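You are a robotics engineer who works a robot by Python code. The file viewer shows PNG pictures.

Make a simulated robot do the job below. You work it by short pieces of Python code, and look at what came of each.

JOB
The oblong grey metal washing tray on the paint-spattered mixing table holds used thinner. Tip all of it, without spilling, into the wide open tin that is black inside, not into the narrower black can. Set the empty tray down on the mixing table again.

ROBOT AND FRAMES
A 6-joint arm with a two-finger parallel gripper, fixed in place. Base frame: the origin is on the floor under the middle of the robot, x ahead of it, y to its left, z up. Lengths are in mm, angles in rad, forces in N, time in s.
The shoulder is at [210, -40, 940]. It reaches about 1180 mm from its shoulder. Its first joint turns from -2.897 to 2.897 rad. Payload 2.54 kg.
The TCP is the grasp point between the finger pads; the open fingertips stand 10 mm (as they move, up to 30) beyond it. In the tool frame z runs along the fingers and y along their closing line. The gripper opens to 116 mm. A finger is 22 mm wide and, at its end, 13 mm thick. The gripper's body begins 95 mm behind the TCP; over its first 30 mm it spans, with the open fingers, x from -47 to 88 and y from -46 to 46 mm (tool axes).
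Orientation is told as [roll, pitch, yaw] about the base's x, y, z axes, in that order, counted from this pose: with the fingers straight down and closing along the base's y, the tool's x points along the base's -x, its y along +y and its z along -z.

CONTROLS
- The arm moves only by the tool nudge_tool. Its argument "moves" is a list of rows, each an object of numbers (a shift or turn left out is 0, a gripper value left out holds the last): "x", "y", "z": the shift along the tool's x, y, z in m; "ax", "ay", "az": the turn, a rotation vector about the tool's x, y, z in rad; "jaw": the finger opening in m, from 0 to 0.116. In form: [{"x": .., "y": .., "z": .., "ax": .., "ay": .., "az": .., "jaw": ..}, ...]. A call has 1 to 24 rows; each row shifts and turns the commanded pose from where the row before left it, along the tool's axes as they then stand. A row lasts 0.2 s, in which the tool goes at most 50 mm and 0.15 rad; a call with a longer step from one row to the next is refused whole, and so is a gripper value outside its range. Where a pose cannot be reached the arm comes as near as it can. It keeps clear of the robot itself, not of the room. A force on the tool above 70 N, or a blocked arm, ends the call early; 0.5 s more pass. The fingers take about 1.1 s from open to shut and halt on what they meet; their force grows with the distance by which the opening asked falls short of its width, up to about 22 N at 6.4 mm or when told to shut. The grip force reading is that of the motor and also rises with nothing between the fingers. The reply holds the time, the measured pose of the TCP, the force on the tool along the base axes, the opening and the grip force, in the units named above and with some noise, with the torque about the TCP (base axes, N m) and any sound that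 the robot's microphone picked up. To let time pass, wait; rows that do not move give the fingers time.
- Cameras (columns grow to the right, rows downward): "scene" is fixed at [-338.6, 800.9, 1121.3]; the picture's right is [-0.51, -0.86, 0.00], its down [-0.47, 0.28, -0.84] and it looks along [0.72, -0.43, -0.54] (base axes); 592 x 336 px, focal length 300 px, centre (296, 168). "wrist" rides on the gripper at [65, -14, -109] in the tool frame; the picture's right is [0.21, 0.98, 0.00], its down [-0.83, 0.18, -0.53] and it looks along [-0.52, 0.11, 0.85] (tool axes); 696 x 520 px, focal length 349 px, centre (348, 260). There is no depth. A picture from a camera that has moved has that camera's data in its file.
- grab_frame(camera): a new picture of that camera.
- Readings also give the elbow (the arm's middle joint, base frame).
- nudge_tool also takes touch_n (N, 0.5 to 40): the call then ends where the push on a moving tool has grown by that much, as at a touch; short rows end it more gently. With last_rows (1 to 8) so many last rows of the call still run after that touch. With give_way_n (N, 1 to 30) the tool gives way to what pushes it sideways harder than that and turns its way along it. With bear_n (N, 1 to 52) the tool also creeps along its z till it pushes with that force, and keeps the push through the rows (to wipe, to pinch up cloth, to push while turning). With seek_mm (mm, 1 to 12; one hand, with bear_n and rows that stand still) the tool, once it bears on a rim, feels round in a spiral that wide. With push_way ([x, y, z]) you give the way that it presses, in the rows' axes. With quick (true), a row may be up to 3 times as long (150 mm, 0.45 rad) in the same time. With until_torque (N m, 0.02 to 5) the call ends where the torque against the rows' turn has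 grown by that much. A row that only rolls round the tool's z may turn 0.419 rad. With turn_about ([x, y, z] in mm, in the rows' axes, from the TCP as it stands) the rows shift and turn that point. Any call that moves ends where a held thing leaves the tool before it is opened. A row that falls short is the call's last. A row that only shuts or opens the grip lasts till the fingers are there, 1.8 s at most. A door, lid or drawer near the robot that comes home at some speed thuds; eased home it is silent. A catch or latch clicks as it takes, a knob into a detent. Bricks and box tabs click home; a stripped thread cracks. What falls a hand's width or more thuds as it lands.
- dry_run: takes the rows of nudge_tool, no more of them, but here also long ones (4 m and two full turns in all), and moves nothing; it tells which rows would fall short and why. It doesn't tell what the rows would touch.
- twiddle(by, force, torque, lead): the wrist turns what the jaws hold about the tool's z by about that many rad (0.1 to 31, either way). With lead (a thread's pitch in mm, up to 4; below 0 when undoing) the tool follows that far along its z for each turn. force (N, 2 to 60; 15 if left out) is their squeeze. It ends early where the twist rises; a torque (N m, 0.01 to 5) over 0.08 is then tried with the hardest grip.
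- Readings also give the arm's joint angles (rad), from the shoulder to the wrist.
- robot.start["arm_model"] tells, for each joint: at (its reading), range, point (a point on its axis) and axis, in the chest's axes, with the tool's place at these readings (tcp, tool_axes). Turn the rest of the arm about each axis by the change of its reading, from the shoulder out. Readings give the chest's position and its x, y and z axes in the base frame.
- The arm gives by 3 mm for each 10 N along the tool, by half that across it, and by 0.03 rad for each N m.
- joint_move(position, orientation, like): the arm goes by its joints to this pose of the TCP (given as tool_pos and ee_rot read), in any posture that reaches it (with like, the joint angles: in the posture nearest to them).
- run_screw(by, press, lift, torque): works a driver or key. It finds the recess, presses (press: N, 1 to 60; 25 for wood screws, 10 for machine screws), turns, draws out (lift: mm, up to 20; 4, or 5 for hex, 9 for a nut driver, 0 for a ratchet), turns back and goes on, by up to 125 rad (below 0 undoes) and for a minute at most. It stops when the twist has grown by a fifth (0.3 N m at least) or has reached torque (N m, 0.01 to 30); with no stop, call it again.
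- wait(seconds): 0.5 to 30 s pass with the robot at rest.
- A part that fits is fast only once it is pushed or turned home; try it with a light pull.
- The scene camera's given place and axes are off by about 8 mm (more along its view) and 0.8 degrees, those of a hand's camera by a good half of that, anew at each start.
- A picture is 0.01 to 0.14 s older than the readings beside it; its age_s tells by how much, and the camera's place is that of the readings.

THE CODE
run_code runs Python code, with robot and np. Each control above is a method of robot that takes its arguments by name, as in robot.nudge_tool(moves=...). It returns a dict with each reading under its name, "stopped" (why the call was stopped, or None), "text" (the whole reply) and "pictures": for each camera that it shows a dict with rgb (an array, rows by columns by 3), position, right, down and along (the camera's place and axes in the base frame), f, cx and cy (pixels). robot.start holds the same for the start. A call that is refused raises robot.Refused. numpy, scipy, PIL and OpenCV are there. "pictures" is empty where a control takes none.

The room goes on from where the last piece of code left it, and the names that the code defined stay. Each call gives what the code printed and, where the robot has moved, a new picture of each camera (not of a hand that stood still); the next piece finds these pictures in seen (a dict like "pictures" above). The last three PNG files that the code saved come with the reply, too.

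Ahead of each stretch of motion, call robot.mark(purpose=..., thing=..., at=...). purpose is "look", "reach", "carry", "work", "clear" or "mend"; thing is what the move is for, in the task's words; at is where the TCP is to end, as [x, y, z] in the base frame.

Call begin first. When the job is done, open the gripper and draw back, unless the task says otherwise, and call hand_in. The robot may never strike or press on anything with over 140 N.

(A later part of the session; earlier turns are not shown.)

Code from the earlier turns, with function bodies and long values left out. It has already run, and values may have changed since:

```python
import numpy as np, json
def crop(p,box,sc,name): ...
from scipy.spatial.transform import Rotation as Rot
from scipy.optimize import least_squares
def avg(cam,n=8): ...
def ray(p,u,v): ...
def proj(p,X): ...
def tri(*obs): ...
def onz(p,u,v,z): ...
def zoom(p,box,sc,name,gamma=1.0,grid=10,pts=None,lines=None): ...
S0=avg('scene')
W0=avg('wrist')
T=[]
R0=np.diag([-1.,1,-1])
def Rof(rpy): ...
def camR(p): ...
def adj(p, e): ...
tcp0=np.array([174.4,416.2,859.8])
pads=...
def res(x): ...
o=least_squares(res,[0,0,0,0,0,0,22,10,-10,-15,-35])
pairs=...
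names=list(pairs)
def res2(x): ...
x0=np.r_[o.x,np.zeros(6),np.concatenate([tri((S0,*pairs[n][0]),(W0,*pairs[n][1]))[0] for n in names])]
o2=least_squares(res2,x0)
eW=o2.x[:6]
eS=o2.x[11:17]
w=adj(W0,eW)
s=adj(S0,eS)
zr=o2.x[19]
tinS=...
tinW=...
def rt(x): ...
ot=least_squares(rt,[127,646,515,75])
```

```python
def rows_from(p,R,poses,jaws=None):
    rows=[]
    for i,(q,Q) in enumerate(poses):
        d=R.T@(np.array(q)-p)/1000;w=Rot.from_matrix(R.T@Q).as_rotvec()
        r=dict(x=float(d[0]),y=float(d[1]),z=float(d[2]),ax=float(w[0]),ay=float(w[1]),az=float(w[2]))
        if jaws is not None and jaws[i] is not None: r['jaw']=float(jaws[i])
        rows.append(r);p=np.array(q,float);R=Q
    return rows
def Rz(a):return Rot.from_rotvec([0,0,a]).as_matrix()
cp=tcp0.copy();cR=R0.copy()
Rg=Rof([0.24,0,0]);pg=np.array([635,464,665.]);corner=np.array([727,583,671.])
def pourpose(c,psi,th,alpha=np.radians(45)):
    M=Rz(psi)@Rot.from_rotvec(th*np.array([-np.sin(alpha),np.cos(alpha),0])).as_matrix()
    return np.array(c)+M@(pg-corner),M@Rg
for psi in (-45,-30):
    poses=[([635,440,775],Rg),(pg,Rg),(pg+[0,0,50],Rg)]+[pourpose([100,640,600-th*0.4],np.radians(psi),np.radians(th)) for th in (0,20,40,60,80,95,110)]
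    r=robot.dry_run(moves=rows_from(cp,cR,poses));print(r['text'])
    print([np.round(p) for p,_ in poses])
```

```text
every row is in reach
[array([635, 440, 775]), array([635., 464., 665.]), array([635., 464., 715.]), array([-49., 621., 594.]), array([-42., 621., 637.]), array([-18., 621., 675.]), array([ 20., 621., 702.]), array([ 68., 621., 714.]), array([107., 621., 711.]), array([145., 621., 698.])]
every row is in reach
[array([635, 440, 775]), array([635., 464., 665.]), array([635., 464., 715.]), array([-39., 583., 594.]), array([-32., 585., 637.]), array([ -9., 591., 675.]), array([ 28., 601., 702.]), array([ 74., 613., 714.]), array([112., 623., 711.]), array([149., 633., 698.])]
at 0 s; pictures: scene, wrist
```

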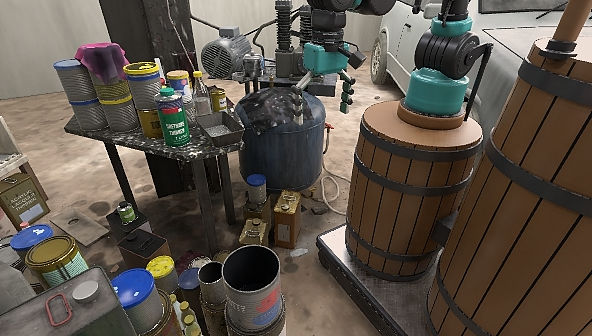

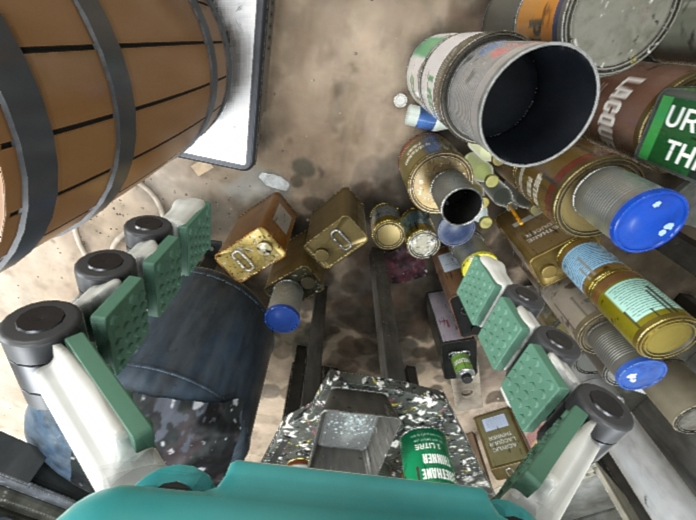

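```python
def slerp(A,B,t): return A@Rot.from_rotvec(t*Rot.from_matrix(A.T@B).as_rotvec()).as_matrix()
def ease(t): return 0.5-0.5*np.cos(np.pi*t)
def show(r): print(r['text'])
def run(poses,jaws=None,**kw):
    global cp,cR,last
    r=robot.nudge_tool(moves=rows_from(cp,cR,poses,jaws),**kw)
    cp,cR=np.array(poses[-1][0],float),poses[-1][1];last=r
    show(r)
    print('cmd',cp.round(1),Rot.from_matrix(cR@R0.T).as_euler('xyz').round(3))
    return r
tgt=np.array([630,440,768.])
robot.mark(purpose='reach',thing='washing tray',at=tgt.tolist())
n=16
poses=[(cp+(tgt-cp)*ease(i/n),slerp(cR,Rg,ease(i/n))) for i in range(1,n+1)]
jaws=[0.116+(0.046-0.116)*min(1,i/12) for i in range(1,n+1)]
r1=run(poses,jaws)
W1=avg('wrist');S1=avg('scene')
zoom(W1,(0,0,696,520),2,'a.png',0.8,grid=20)
zoom(S1,(150,20,290,170),8,'b.png',0.7)
```

```text
clock: 4.3
tool_pos: [628.9, 440.7, 768.7]
ee_rot: [0.235, 0.001, 0.002]
contact_force: [0.3, -0.8, 0.5]
wrist_torque: [0.05, 0.0, 0.0]
width: 46.4
finger_force: 0.0
joint angles: [-0.791, 0.578, 0.0, 2.454, 0.169, 1.403, 0.775]
elbow: [381.8, 132.1, 1313.2]
joints allow a turn about the tool's z of: [2.094, -3.665]
chest position: [209.8, 1.4, 939.6]
chest axes: [[1.0, 0.0, -0.0008], [0.0, 1.0, -0.0011], [0.0008, 0.0011, 1.0]]
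cmd [630. 440. 768.] [0.24 0.   0.  ]
at 4 s; pictures: scene, wrist, a.png, b.png
```

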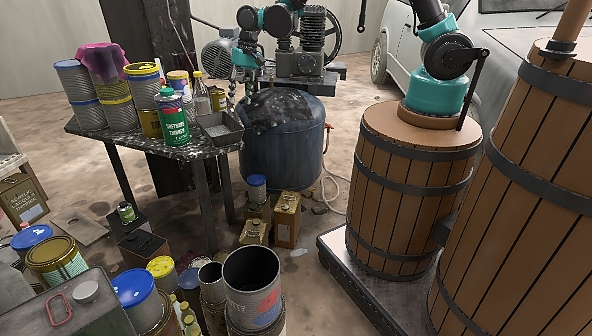

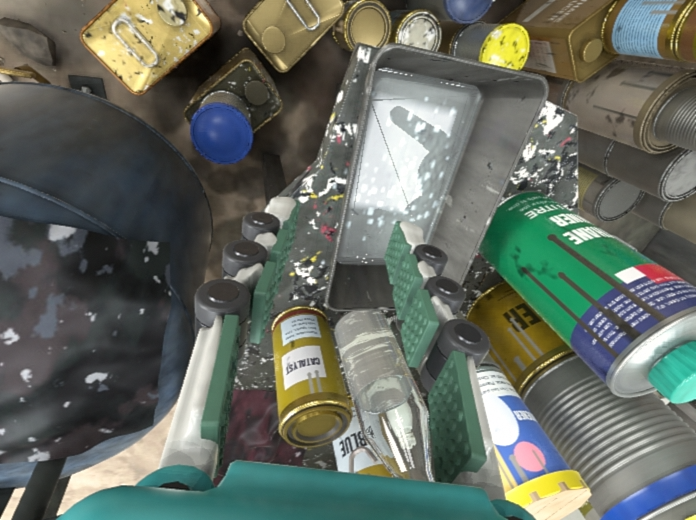

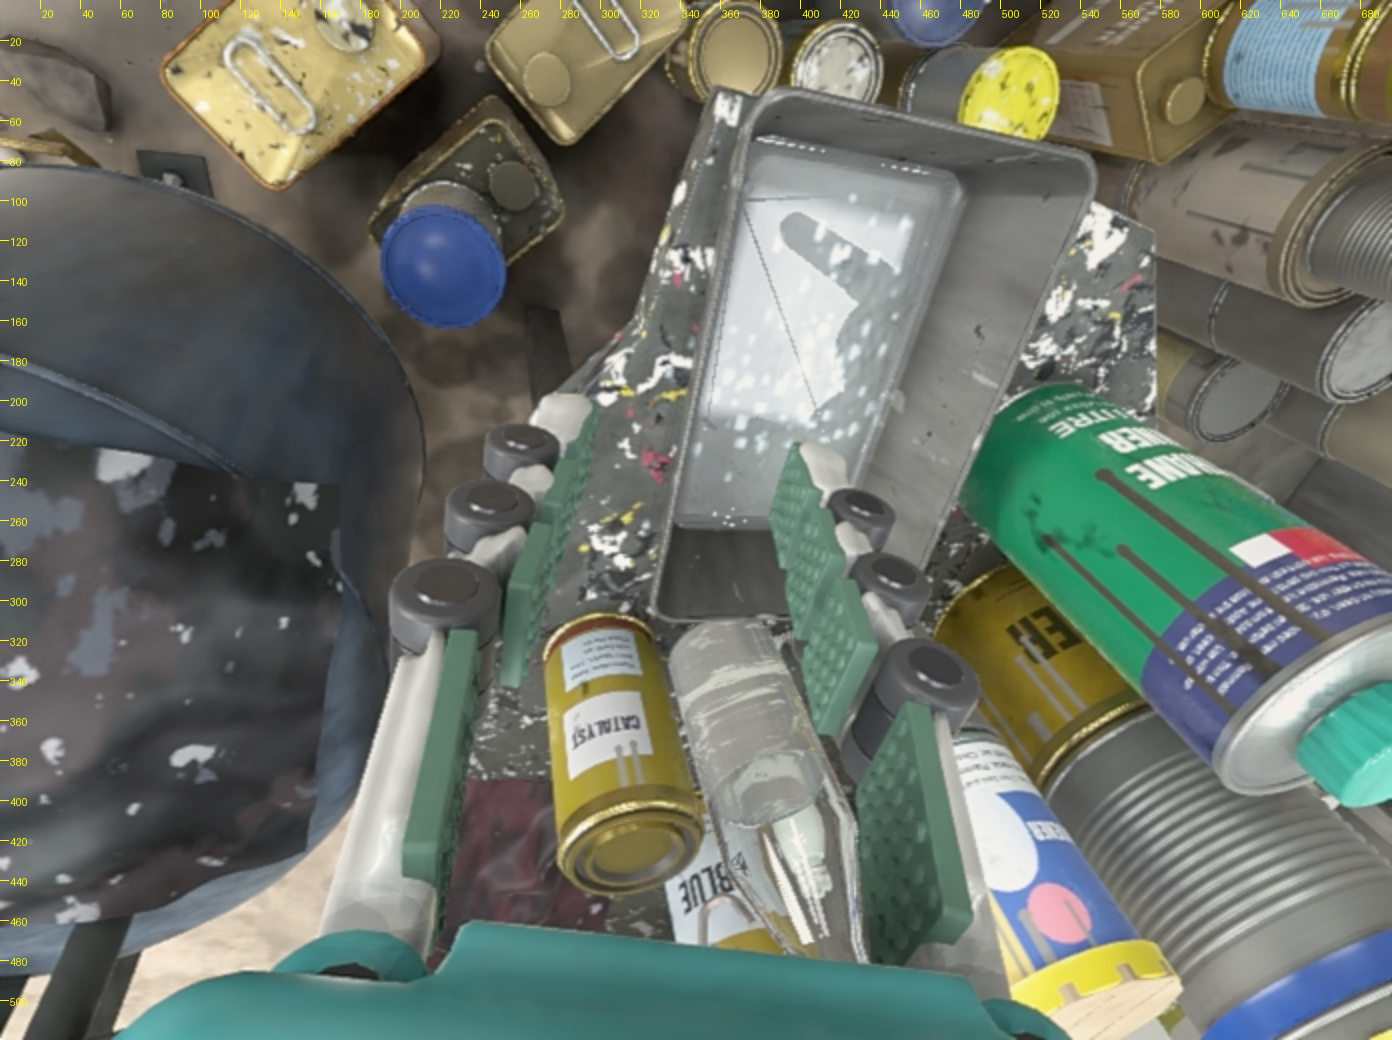

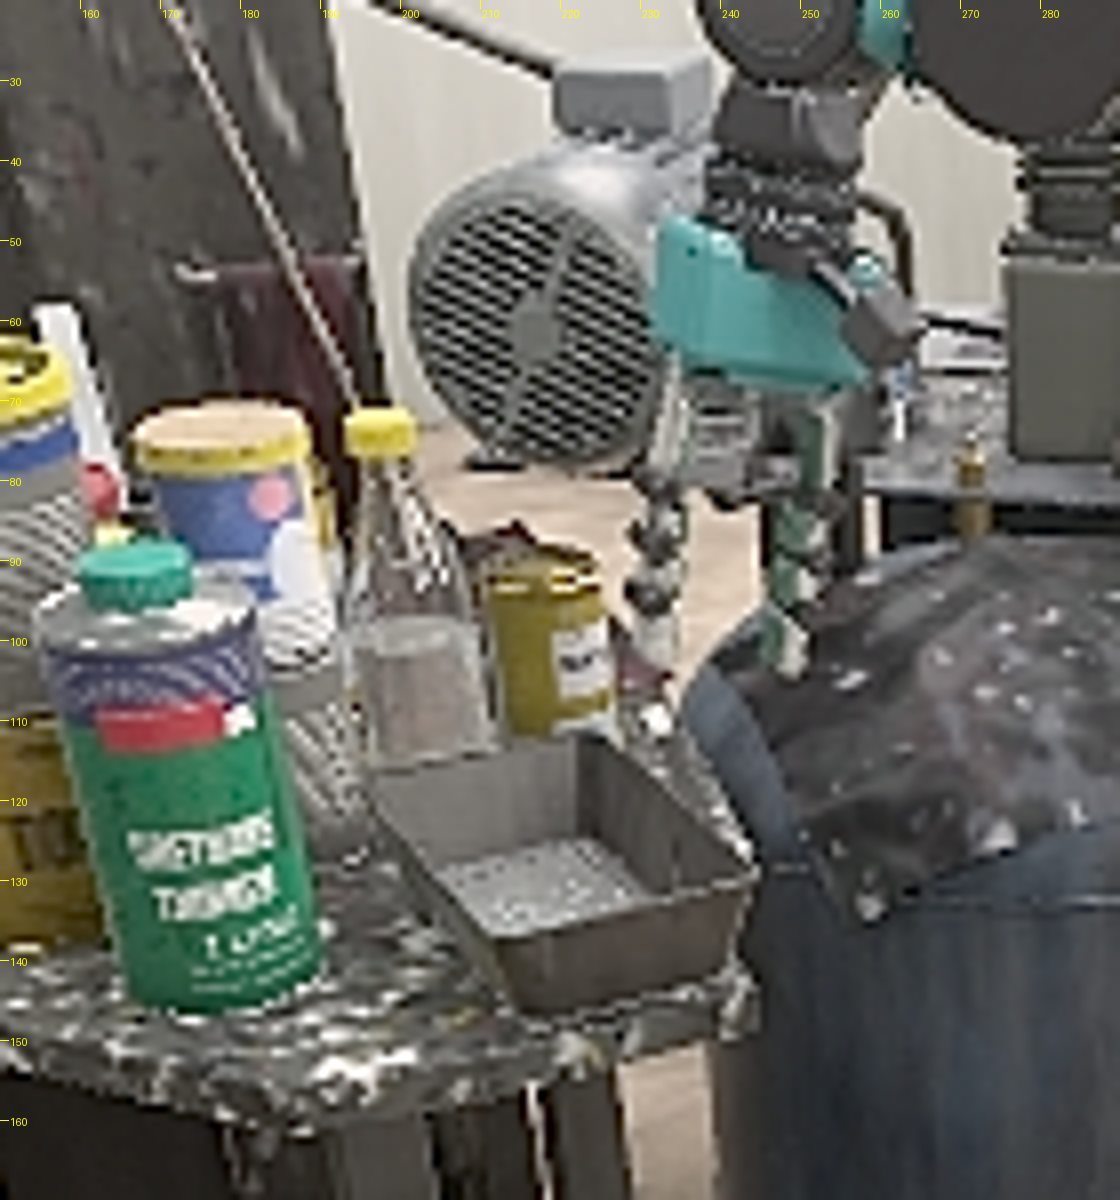

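```python
print({a:b for a,b in W1.items() if a!='rgb'})
zoom(W1,(330,30,590,200),6,'a.png',0.9)
zoom(W1,(260,170,520,340),6,'b.png',0.9)
zoom(W0,(220,200,470,345),6,'c.png',0.8)
```

```text
{'position': array([564.6, 400.8, 871.9]), 'right': array([-0.2156,  0.9496,  0.2275]), 'down': array([0.8267, 0.0534, 0.5601]), 'along': array([ 0.5197,  0.3088, -0.7966]), 'f': 348.7, 'cx': 348.0, 'cy': 260.0, 'age_s': 0.043}
at 4 s; pictures: a.png, b.png, c.png
```

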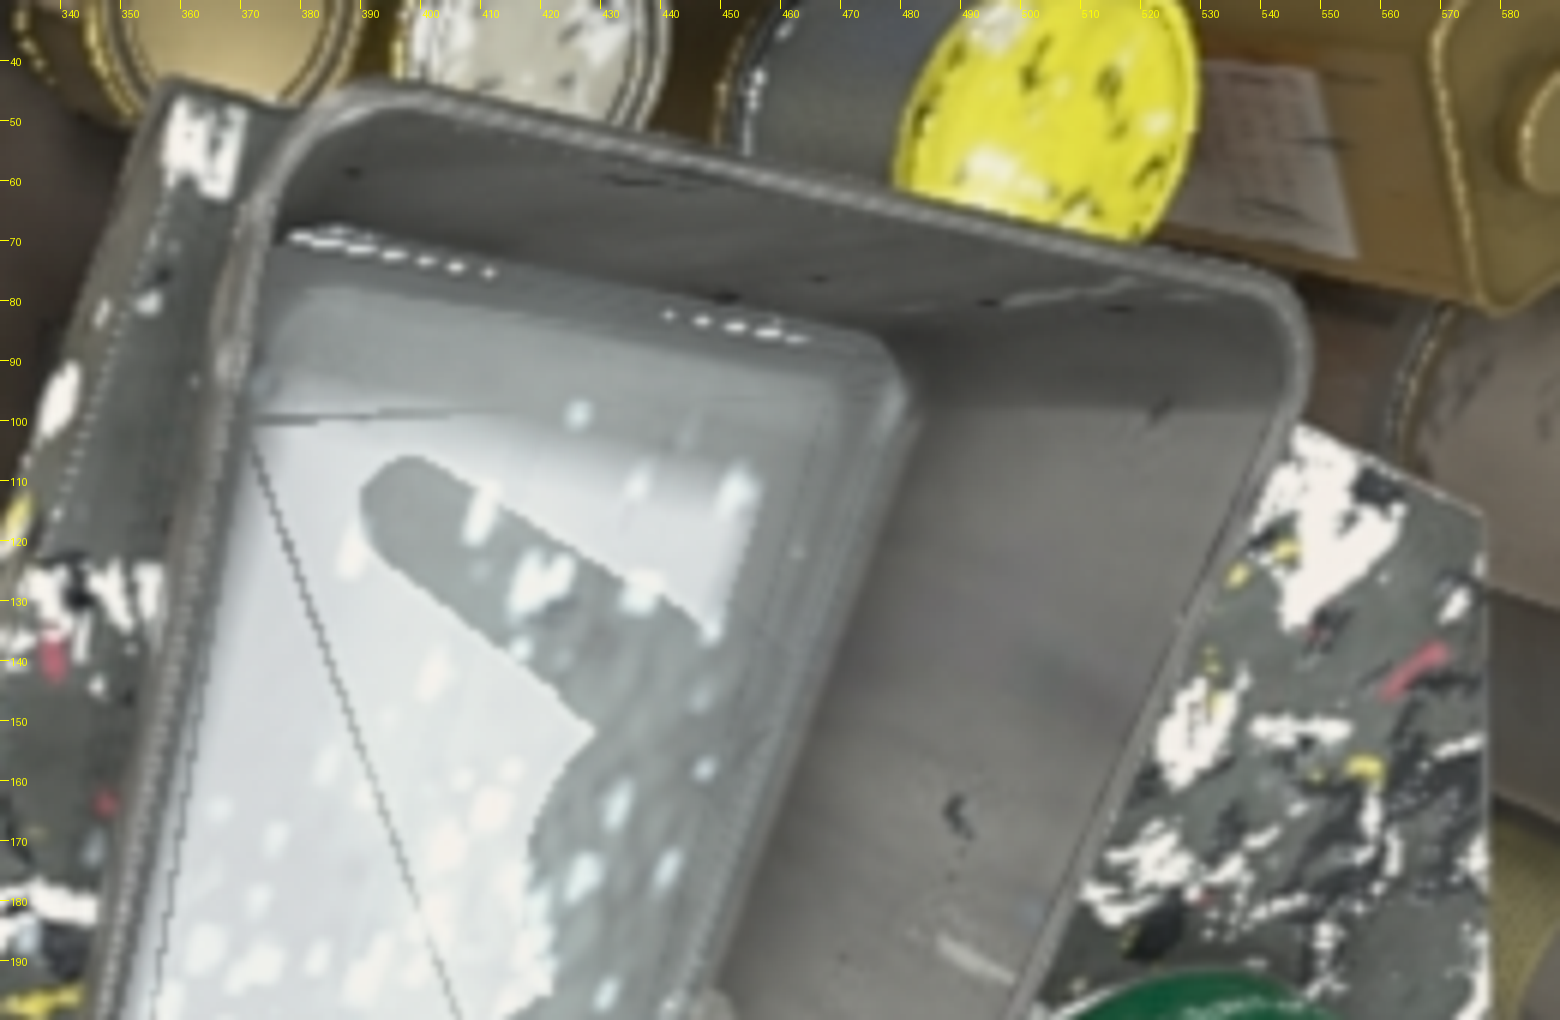

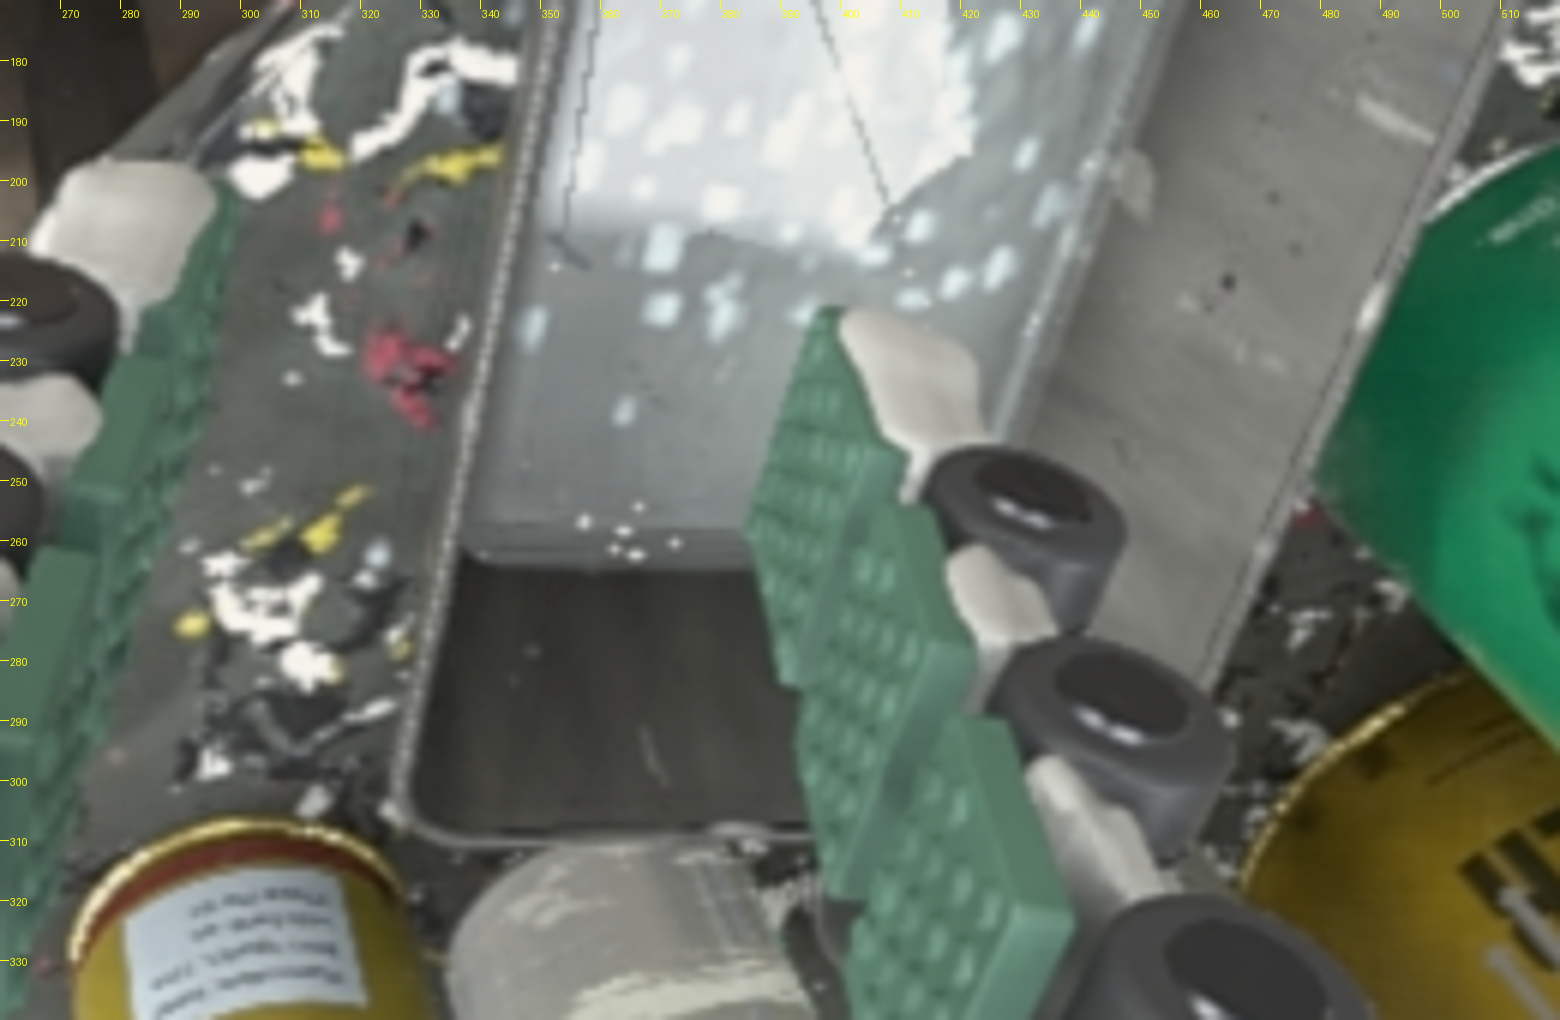

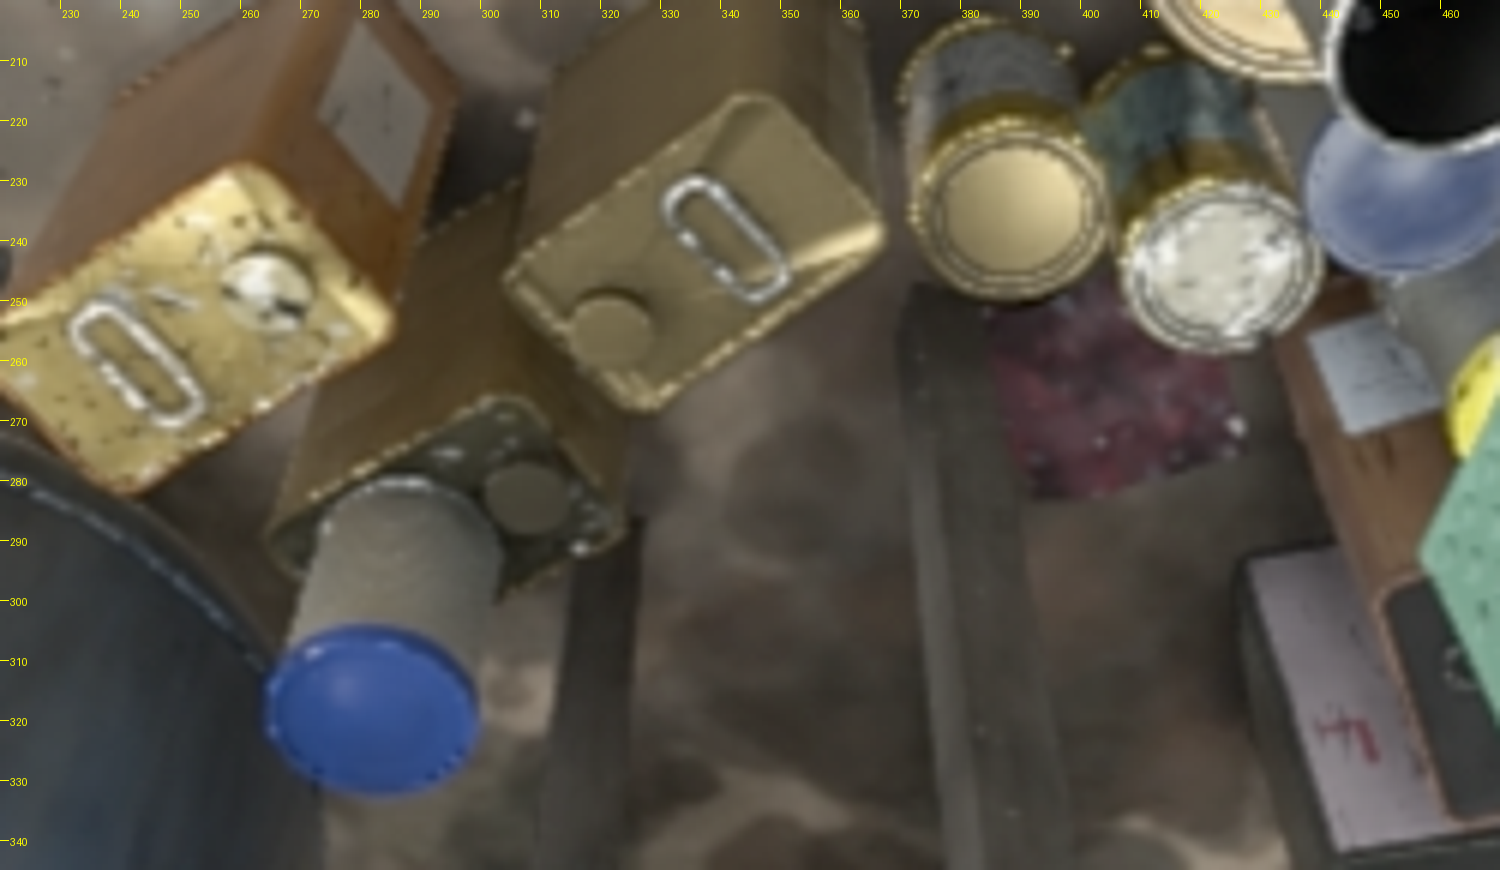

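```python
obs={n:[('S',pairs[n][0]),('W0',pairs[n][1])] for n in pairs if n not in('nR','nL','fRliq')}
for n,a,b in [('red',(313.5,431.5),(328,231)),('yb',(439.5,415.3),(557.5,158)),('pk',(442,410),(566,141.5)),('wb',(421.5,412.5),(529,152)),
 ('yl',(307.5,420.7),(313.5,196)),('cap3',(307.7,283),(257,93)),('capg',(549.5,271.5),(593,50.5)),('wd',(345,383.7),(354.7,80.3)),('yl2',(308,440.5),(313.5,259))]:
    obs[n]=[('W0',a),('W1',b)]
obs['cap2'].append(('W1',(273.5,40.5)));obs['bl'].append(('W1',(222,133)));obs['blob'].append(('W1',(550,117)))
rim={'W1':{'n':[(400,46),(450,57),(500,67.5),(535,75.5)],'l':[(544,102),(528,135),(510,175),(488,222),(463,278)],'r':[(371,72),(360,134),(349,190),(340,232),(328,296)],'f':[(340,310),(365,310),(392,309.5)]},
'W0':{'n':[(330,410),(360,413.7),(395,418)],'l':[(398,428),(388,452),(379,471)],'r':[(319,420),(314.5,440),(309,463)]},
'S':{'n':[(215,137),(230,133.3),(242,130)],'f':[(199,116.5),(209,114.5),(221,112)],'r':[(227,114),(235,121),(242,127)],'l':[(197,121),(204,129),(209,135)]}}
def rimc(t):
    c=np.array([t[0],t[1],t[2]]);M=Rz(t[3])
    return {k:c+M@np.array([sx*t[4]/2,sy*t[5]/2,0]) for k,(sx,sy) in dict(nr=(-1,-1),nl=(-1,1),fr=(1,-1),fl=(1,1)).items()}
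E={'n':('nr','nl'),'f':('fr','fl'),'l':('nl','fl'),'r':('nr','fr')}
def linedist(cam,A,B,uv):
    a,b=proj(cam,A),proj(cam,B);d=(b-a)/np.linalg.norm(b-a);e=np.array(uv)-a;return d[0]*e[1]-d[1]*e[0]
nm=list(obs)
def res3(x,pad=1):
    C={'W0':adj(W0,x[:6]),'W1':adj(W1,x[:6]),'S':adj(S0,x[11:17])};r=list(res(x[:11]))
    for i in range(32): r[i]*=pad
    r+=list(x[11:14]/[6,6,14])+list(x[14:17]/0.012)
    rc=rimc(x[17:23])
    for c in rim:
        for e,L in rim[c].items():
            for uv in L:r.append(linedist(C[c],rc[E[e][0]],rc[E[e][1]],uv)/0.8)
    for i,n in enumerate(nm):
        X=x[23+3*i:26+3*i]
        for c,uv in obs[n]: r+=list((proj(C[c],X)-uv)/1.0)
        if n in('patch','stain'): r.append(X[2]/2)
    s=C['S']
    r+=list((proj(s,tcp0+R0@np.array([0,-58,x[7]]))-[343,112.3])/0.8)
    r+=list((proj(s,tcp0+R0@np.array([0,58,x[7]]))-[300.7,123])/1.2)
    return np.array(r)
C0={'W0':adj(W0,eW),'W1':adj(W1,eW),'S':adj(S0,eS)}
x0=np.r_[o2.x[:17],635,523,670,0,185,120,np.concatenate([tri(*[(C0[c],*uv) for c,uv in obs[n]])[0] for n in nm])]
for pad in (0.01,1):
    o3=least_squares(res3,x0,args=(pad,),x_scale='jac');print(o3.x[:17].round(3),np.abs(o3.fun).max(),np.std(o3.fun));print('tray',o3.x[17:23].round(3))
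for i,n in enumerate(nm):print(n,o3.x[23+3*i:26+3*i].round(1))
eW=o3.x[:6];eS=o3.x[11:17];w=adj(W0,eW);s=adj(S0,eS);w1=adj(W1,eW)
ot=least_squares(rt,[127,646,515,75]);print('tin',ot.x.round(1),np.round(ot.fun,1))
print({k:v.round(1) for k,v in rimc(o3.x[17:23]).items()})
```

```text
[ -1.899  -1.149 -11.49   -0.014  -0.001  -0.002  18.505  10.112 -15.04  -21.619 -37.185   1.531  -1.548   1.809   0.003   0.01   -0.005] 11.417436856176039 1.1102665108907748
tray [651.884 523.989 671.497   0.036 192.534 118.648]
[  2.46   -5.44  -17.578  -0.013  -0.002  -0.002  20.989  10.173 -11.973 -19.011 -35.571   0.084  -1.173  -3.465   0.002   0.013  -0.007] 11.506659594355597 1.1830891185541552
tray [644.46  526.32  673.788   0.036 193.306 119.04 ]
bL [563.5 570.6 622.2]
bR [561.9 475.9 626.6]
blob [570.6 643.3 618.9]
y1 [590.9 589.1 619.4]
y2 [554.5 545.5 606.6]
tc [557.  667.7 602.1]
can [342.5 700.4 302.4]
bl [709.2 369.2 331.1]
gs [827.6 907.9 321.8]
cap [572.6 294.9 238.1]
cap2 [584.7 437.4 207.4]
patch [495. 266.  -0.]
stain [431.3 338.4  -0.2]
blb [227.8 896.1 502.8]
blf [ 538.9 1115.1  504.9]
red [696.5 473.  621.5]
yb [602.1 674.4 619.6]
pk [586.9 673.5 619.8]
wb [601.6 641.4 619.1]
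yl [665.1 455.3 621.4]
cap3 [663.3 416.9 232.4]
capg [ 477.2 1005.2  255.7]
wd [578.5 481.9 594.7]
yl2 [727.8 465.9 620.6]
tin [121.9 640.5 529.   68.2] [ 0.5  0.1  0.3  0.4  0.3 -0.4 -0.1 -0.1  0.2  0.2 -0.1 -0.  -0.2  0.1 -0.4  0.5 -0.2  0.3  0.9  0.2 -0.2 -1.  -0.8  0.   0.8  0.6 -0.4 -1.  -0.5 -0.2]
{'nr': array([550. , 463.4, 673.8]), 'nl': array([545.7, 582.3, 673.8]), 'fr': array([743.2, 470.3, 673.8]), 'fl': array([738.9, 589.3, 673.8])}
at 4 s; pictures: none, as the robot has not moved
```

```python
def report(x):
    C={'W0':adj(W0,x[:6]),'W1':adj(W1,x[:6]),'S':adj(S0,x[11:17])}
    for i,n in enumerate(nm):
        X=x[23+3*i:26+3*i];e=[np.round(proj(C[c],X)-uv,1) for c,uv in obs[n]]
        if np.abs(e).max()>1.5: print(n,X.round(),e)
report(o3.x)
for pad in (0.01,1):
    o3=least_squares(res3,o3.x,args=(pad,),x_scale='jac',loss='cauchy',f_scale=2);print(o3.x[:17].round(3),np.abs(o3.fun).max(),np.std(o3.fun));print('tray',o3.x[17:23].round(3))
    report(o3.x)
    eW=o3.x[:6];eS=o3.x[11:17];w=adj(W0,eW);s=adj(S0,eS);w1=adj(W1,eW)
    ot=least_squares(rt,[127,646,515,75]);print('tin',ot.x.round(1),np.std(ot.fun))
    print({k:v.round(1) for k,v in rimc(o3.x[17:23]).items()})
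    print({n:o3.x[23+3*i:26+3*i].round(1) for i,n in enumerate(nm) if n in('red','yb','pk','wb','yl','yl2','bL','bR')})
tray=o3.x[17:23];rc=rimc(tray)
# floor and liquid edges in the close view
for n,uv in dict(fl_near=(420,84),fl_left=(463,135),fl_far=(360,258),liq_near=(420,75.5),liq_left=(467,135),liq_far=(360,264.5)).items():
    print(n,[onz(w1,*uv,z).round(1) for z in(622,627,632)])
zoom(W1,(250,20,570,340),4,'a.png',0.9,lines=[[proj(w1,rc[k]) for k in('nr','nl','fl','fr','nr')]])
```

```text
blob [571. 643. 619.] [array([ 0.4, -0.7]), array([2.5, 1.6]), array([-1.3, -0.8])]
stain [431. 338.  -0.] [array([1.6, 0. ]), array([0.7, 0.6])]
red [696. 473. 622.] [array([1.9, 0.9]), array([-1. , -0.3])]
wd [578. 482. 595.] [array([-11.5,  -4.8]), array([5.5, 1.5])]
[ -0.94    0.221 -14.396  -0.009   0.002  -0.005  18.814  10.119 -17.128 -23.788 -39.513   1.337  -0.599  -4.701   0.002   0.01   -0.007] 17.309783758402432 1.3290130317158566
tray [650.889 526.566 671.594   0.041 194.804 120.197]
blob [576. 646. 615.] [array([-0. , -0.1]), array([3.4, 0.9]), array([-0.6, -0.4])]
stain [433. 339.  -0.] [array([ 1.9, -0.2]), array([0.6, 0.3])]
wd [583. 473. 605.] [array([-17.3,  -0.1]), array([0.1, 0. ])]
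tin [125.5 641.2 525.   68.9] 0.650795135264127
{'nr': array([556. , 462.6, 671.6]), 'nl': array([551.1, 582.7, 671.6]), 'fr': array([750.6, 470.5, 671.6]), 'fl': array([745.8, 590.6, 671.6])}
{'bL': array([568.7, 571.5, 620.4]), 'bR': array([566.7, 476.6, 625.2]), 'red': array([704.7, 473.9, 616.9]), 'yb': array([607.3, 675.8, 617.2]), 'pk': array([592. , 674.7, 617.6]), 'wb': array([607. , 642.6, 616.6]), 'yl': array([672.5, 455.4, 617.7]), 'yl2': array([736.5, 466.6, 616. ])}
[  1.67   -4.394 -18.269  -0.009   0.003  -0.004  20.769   9.711 -12.935 -19.873 -36.557   0.538  -1.651  -7.974  -0.      0.012  -0.008] 17.320398264844698 1.3882709168698775
tray [644.604 527.962 672.436   0.04  195.049 120.417]
blob [570. 648. 616.] [array([-0.1, -0.1]), array([3.5, 1. ]), array([-0.6, -0.4])]
stain [427. 341.  -0.] [array([ 1.7, -0. ]), array([0.5, 0.4])]
wd [577. 475. 605.] [array([-17.3,  -0.1]), array([0.1, 0. ])]
tin [119.6 642.2 528.2  68.6] 0.449284160402321
{'nr': array([549.6, 463.9, 672.4]), 'nl': array([544.7, 584.2, 672.4]), 'fr': array([744.5, 471.7, 672.4]), 'fl': array([739.6, 592. , 672.4])}
{'bL': array([562.6, 573. , 621.1]), 'bR': array([560.9, 478.1, 625.6]), 'red': array([698.5, 475.3, 617.5]), 'yb': array([600.9, 677.2, 618.3]), 'pk': array([585.6, 676.1, 618.6]), 'wb': array([600.7, 644.1, 617.6]), 'yl': array([666.3, 456.8, 618.3]), 'yl2': array([730.4, 468. , 616.5])}
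fl_near [array([568. , 518.7, 622. ]), array([567.7, 516.4, 627. ]), array([567.3, 514.1, 632. ])]
fl_left [array([596.5, 569.1, 622. ]), array([595.7, 565.9, 627. ]), array([594.8, 562.6, 632. ])]
fl_far [array([722.6, 511.3, 622. ]), array([719.3, 509.1, 627. ]), array([716., 507., 632.])]
liq_near [array([562.7, 516.8, 622. ]), array([562.5, 514.5, 627. ]), array([562.3, 512.2, 632. ])]
liq_left [array([595.9, 572.8, 622. ]), array([595.1, 569.4, 627. ]), array([594.2, 566. , 632. ])]
liq_far [array([730.1, 513.2, 622. ]), array([726.7, 511. , 627. ]), array([723.3, 508.8, 632. ])]
at 4 s; pictures: a.png
```

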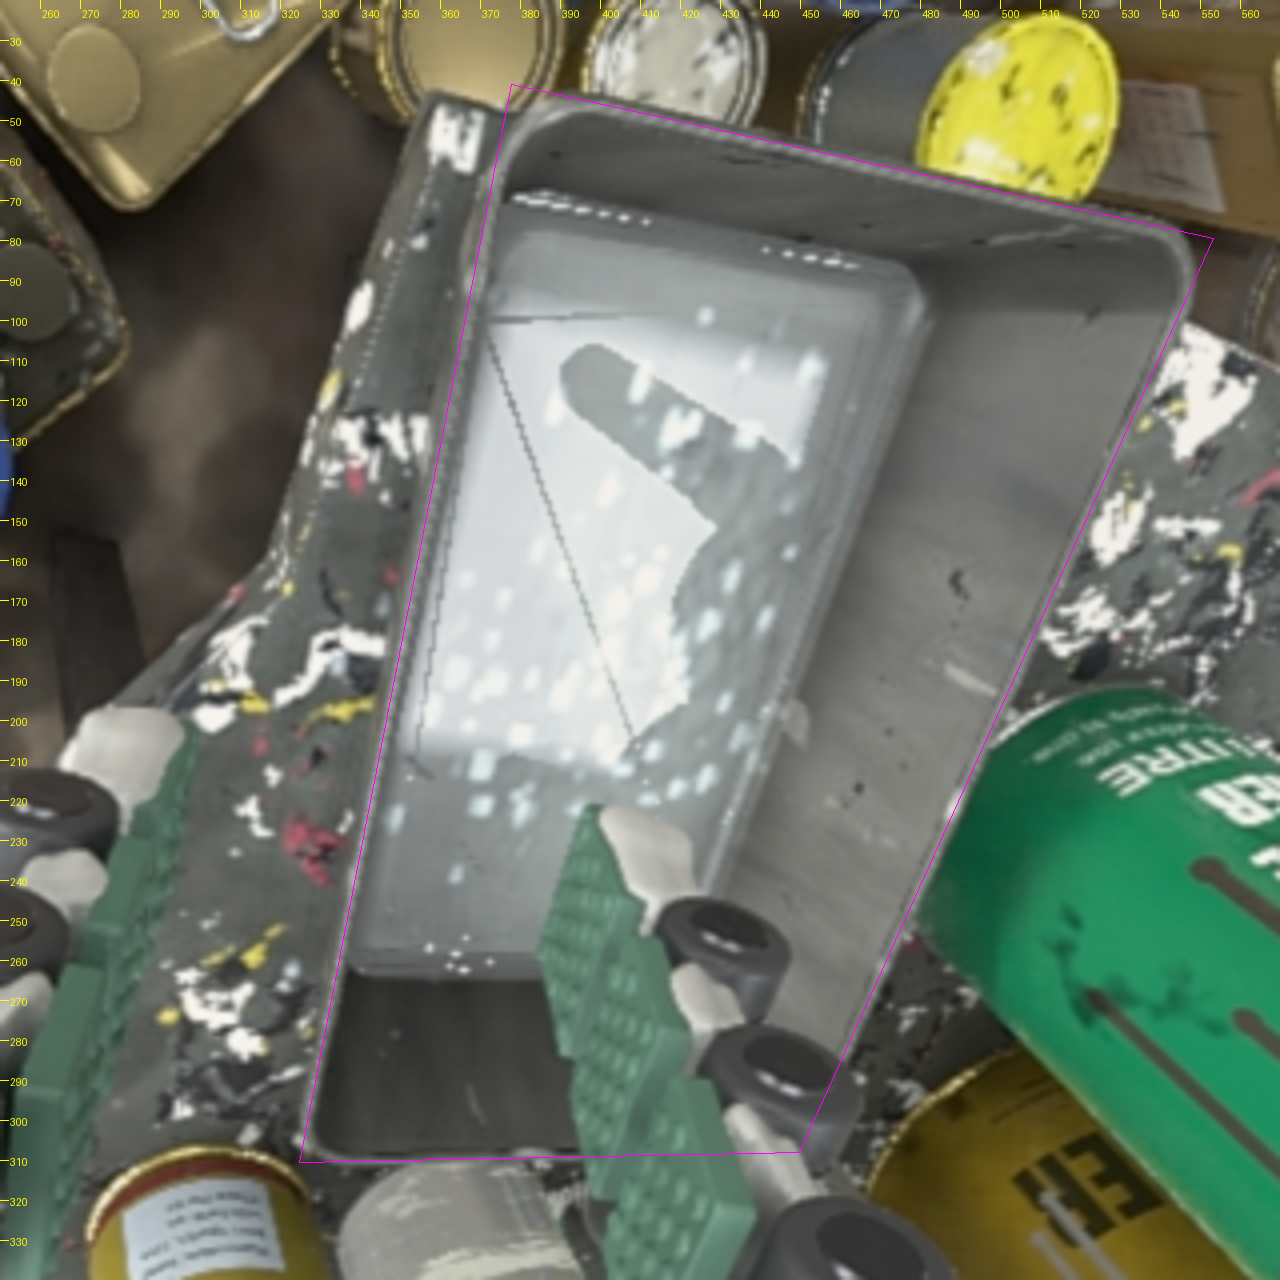

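```python
p1=np.array(r1['tool_pos']);R1=Rof(r1['ee_rot'])
def ontooly(cam,p,R,uv,y):
    o,d=ray(cam,*uv);o=R.T@(o-p);d=R.T@d;return (o+d*(y-o[1])/d[1]).round(1)
print('cam in tool',R1.T@(w1['position']-p1))
for uv in [(396.5,221),(384,258),(404,246),(390,284),(414,277),(398,320)]: print(uv,ontooly(w1,p1,R1,uv,23.2))
for uv in [(474.5,256),(456,292.5)]: print(uv,ontooly(w,tcp0,R0,uv,58))
print('tips in scene',proj(s,[p1+R1@np.array([0,sy*23,z]) for sy in(-1,1) for z in (10,20,30)]).round(1))
print('green can cap',tri((s,166.7,89.5),(w1,680,371)))
print('green can base',[onz(w1,*uv,617.5).round() for uv in[(497,205),(530,191.5)]],onz(w,425,428,617.5).round())
print('catalyst base',onz(w1,302,306,617.5).round(),'bottle',onz(w1,360,310,617.5).round())
print('table edge',[onz(w1,*uv,617.5).round() for uv in[(358,43),(576,116),(325,140),(577,200)]])
```

```text
cam in tool [  77.99067909  -15.90934491 -122.67000016]
(396.5, 221) [10.  23.2 28.4]
(384, 258) [-11.8  23.2  28.9]
(404, 246) [10.8 23.2  3.5]
(390, 284) [-9.8 23.2  3.9]
(414, 277) [ 12.   23.2 -20.5]
(398, 320) [ -8.1  23.2 -21.7]
(474.5, 256) [ 9.2 58.  11.1]
(456, 292.5) [-12.3  58.   11.4]
tips in scene [[246.1  97.7]
 [245.7 100.5]
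 [245.3 103.2]
 [233.9  96.9]
 [233.5  99.7]
 [233.2 102.5]]
green can cap (array([679.7, 668.1, 802.7]), [array([0.7, 1.6]), array([6.6, 8.1])])
green can base [array([654., 638., 618.]), array([636., 668., 618.])] [643. 666. 618.]
catalyst base [788. 466. 618.] bottle [793. 530. 618.]
table edge [array([553., 468., 618.]), array([564., 673., 618.]), array([620., 458., 618.]), array([638., 731., 618.])]
at 4 s; pictures: none, as the robot has not moved
```

```python
Rg=Rof([0.245,0,0.04])
mid=(rc['nr']+rc['fr'])/2
pg=mid+Rg[:,2]*9.5
print(pg)
robot.mark(purpose='reach',thing='washing tray',at=pg.round(1).tolist())
a=cp.copy();Ra=cR.copy();b=pg-Rg[:,2]*60
n=9;poses=[]
for i in range(1,n+1):
    t=ease(i/n);poses.append(((1-t)**2*a+2*t*(1-t)*b+t*t*pg,slerp(Ra,Rg,min(1,t*1.6))))
r2=run(poses,[0.046+(0.03-0.046)*min(1,i/4) for i in range(1,n+1)])
W2=avg('wrist');w2=adj(W2,eW)
zoom(W2,(0,0,696,520),2,'a.png',0.8,grid=20,lines=[[proj(w2,rc[k]) for k in('nr','nl','fl','fr','nr')]])
S2=avg('scene');zoom(S2,(170,70,270,170),11,'b.png',0.7)
```

```text
[646.92434857 470.10472058 663.21969888]
clock: 6.5
tool_pos: [646.1, 469.7, 662.0]
ee_rot: [0.246, -0.002, 0.041]
contact_force: [-0.6, -0.5, 0.0]
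wrist_torque: [0.01, -0.05, 0.01]
width: 29.8
finger_force: 0.0
joint angles: [-0.799, 0.826, 0.0, 2.611, 0.178, 1.398, 0.744]
elbow: [439.9, 193.1, 1240.3]
joints allow a turn about the tool's z of: [2.269, -3.665]
chest position: [209.9, 1.6, 939.6]
chest axes: [[1.0, 0.0, -0.0009], [0.0, 1.0, -0.0013], [0.0009, 0.0013, 1.0]]
cmd [646.9 470.1 663.2] [0.245 0.    0.04 ]
at 6 s; pictures: scene, wrist, a.png, b.png
```

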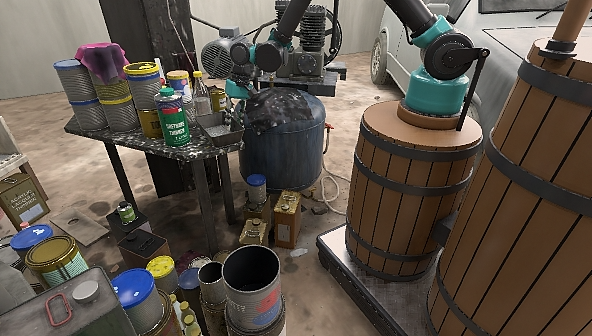

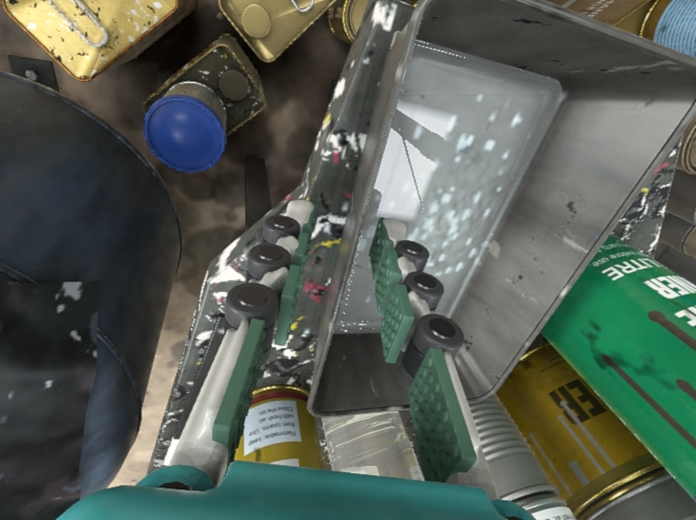

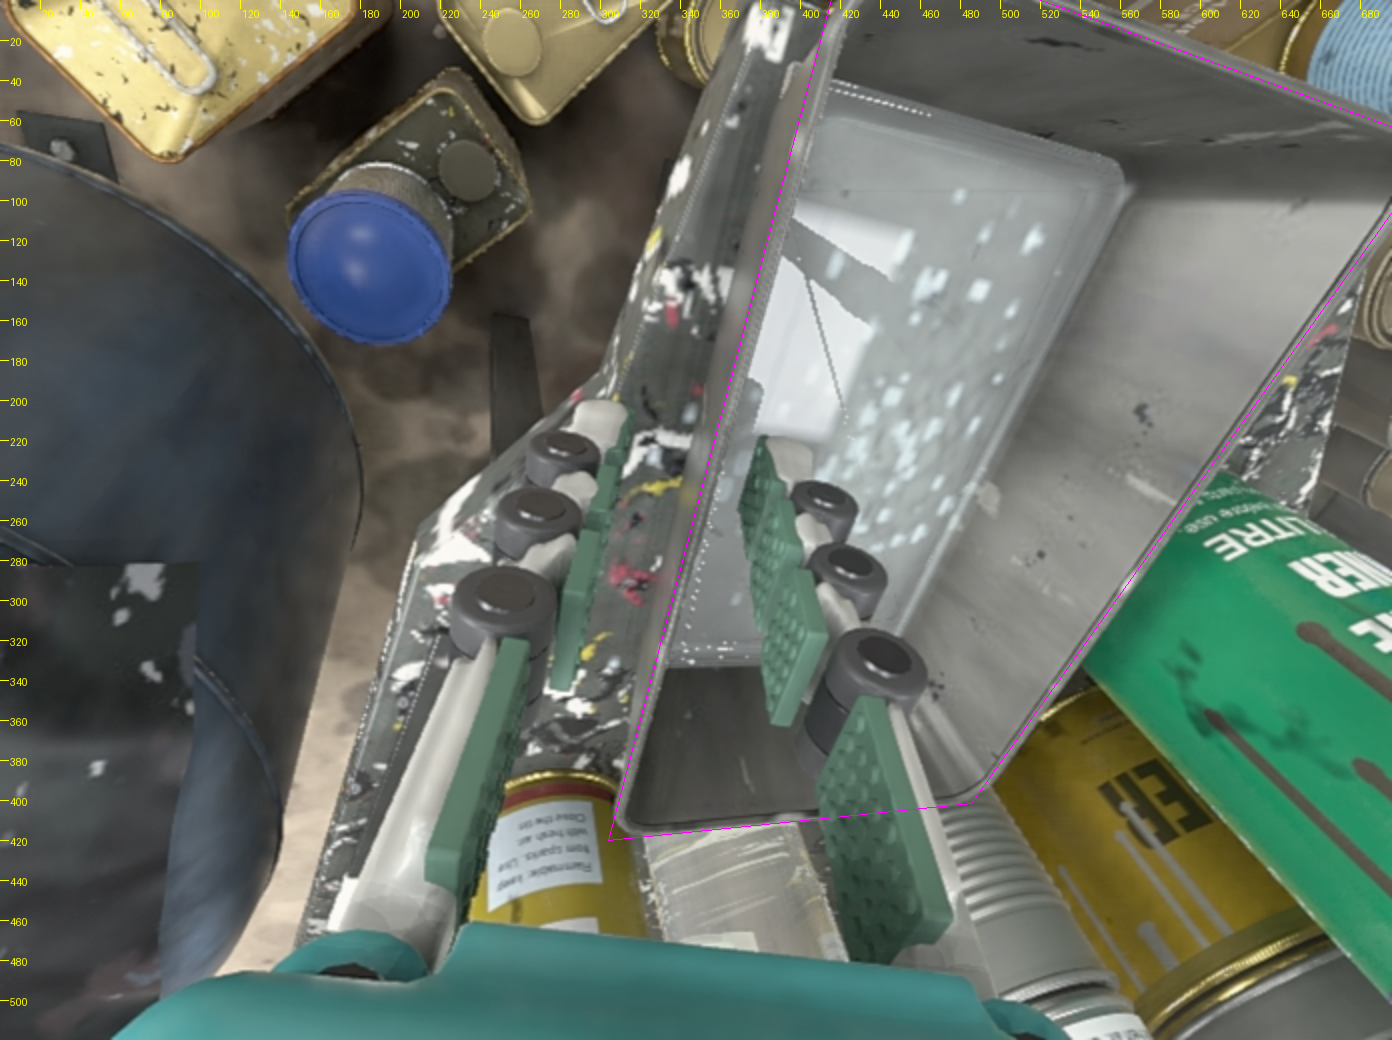

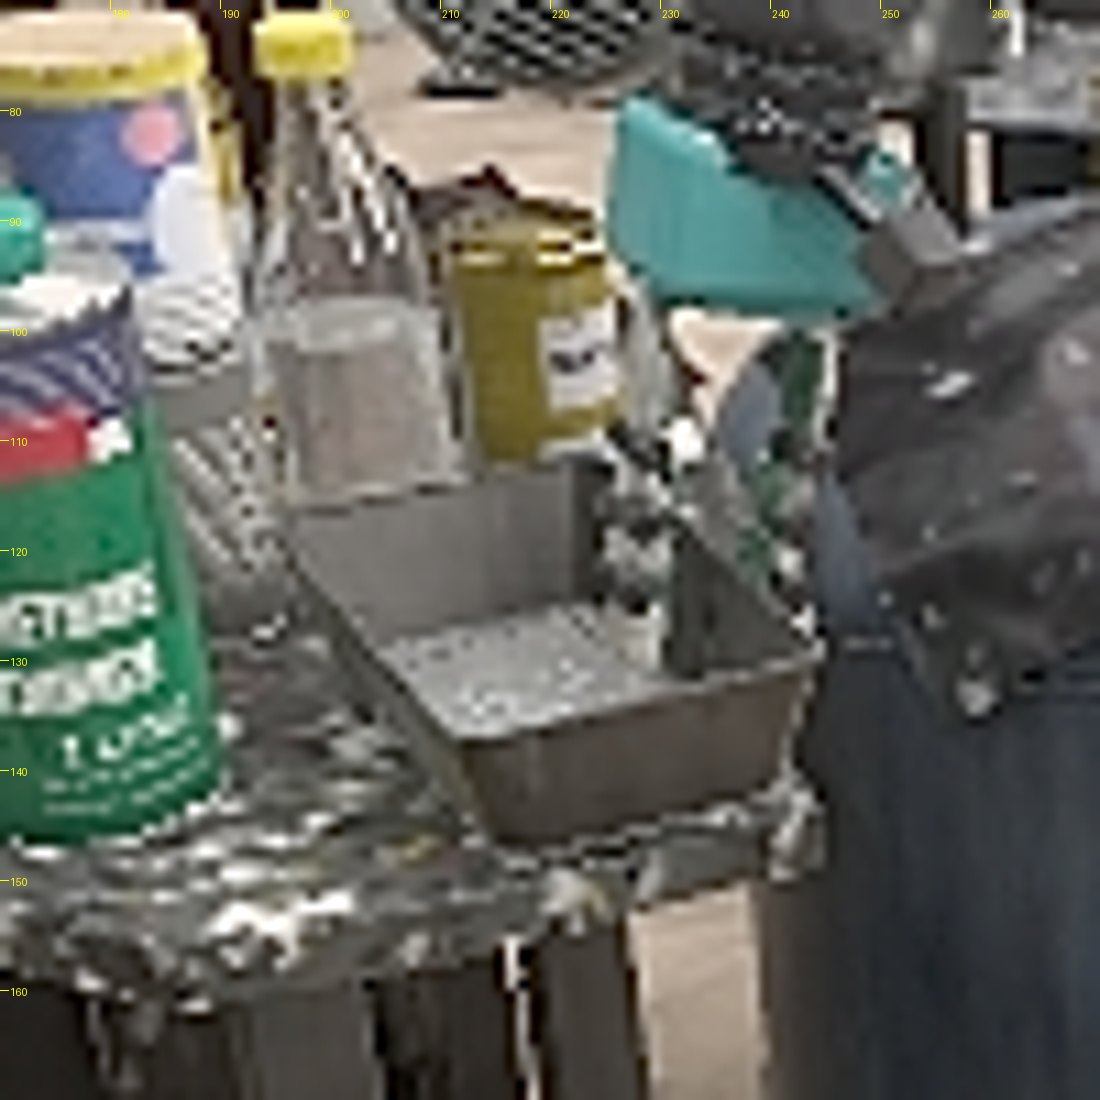

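```python
robot.mark(purpose='reach',thing='washing tray',at=pg.round(1).tolist())
r3=robot.nudge_tool(moves=[{'jaw':0.012},{'jaw':0.0},{},{}]);show(r3)
W3=avg('wrist');w3=adj(W3,eW)
zoom(W3,(0,0,696,520),2,'a.png',0.8,grid=20,lines=[[proj(w3,rc[k]) for k in('nr','nl','fl','fr','nr')]])
```

```text
clock: 8.1
tool_pos: [646.0, 469.8, 663.3]
ee_rot: [0.244, -0.001, 0.04]
contact_force: [0.4, 0.1, 0.3]
mean force: [0.0, 0.02, 0.14]
wrist_torque: [0.01, -0.03, -0.06]
width: 2.9
finger_force: 18.9
joint angles: [-0.799, 0.824, 0.0, 2.609, 0.178, 1.401, 0.745]
elbow: [439.9, 193.1, 1240.3]
joints allow a turn about the tool's z of: [2.269, -3.665]
chest position: [209.9, 1.6, 939.6]
chest axes: [[1.0, 0.0, -0.0008], [0.0, 1.0, -0.0012], [0.0008, 0.0012, 1.0]]
at 8 s; pictures: scene, wrist, a.png
```

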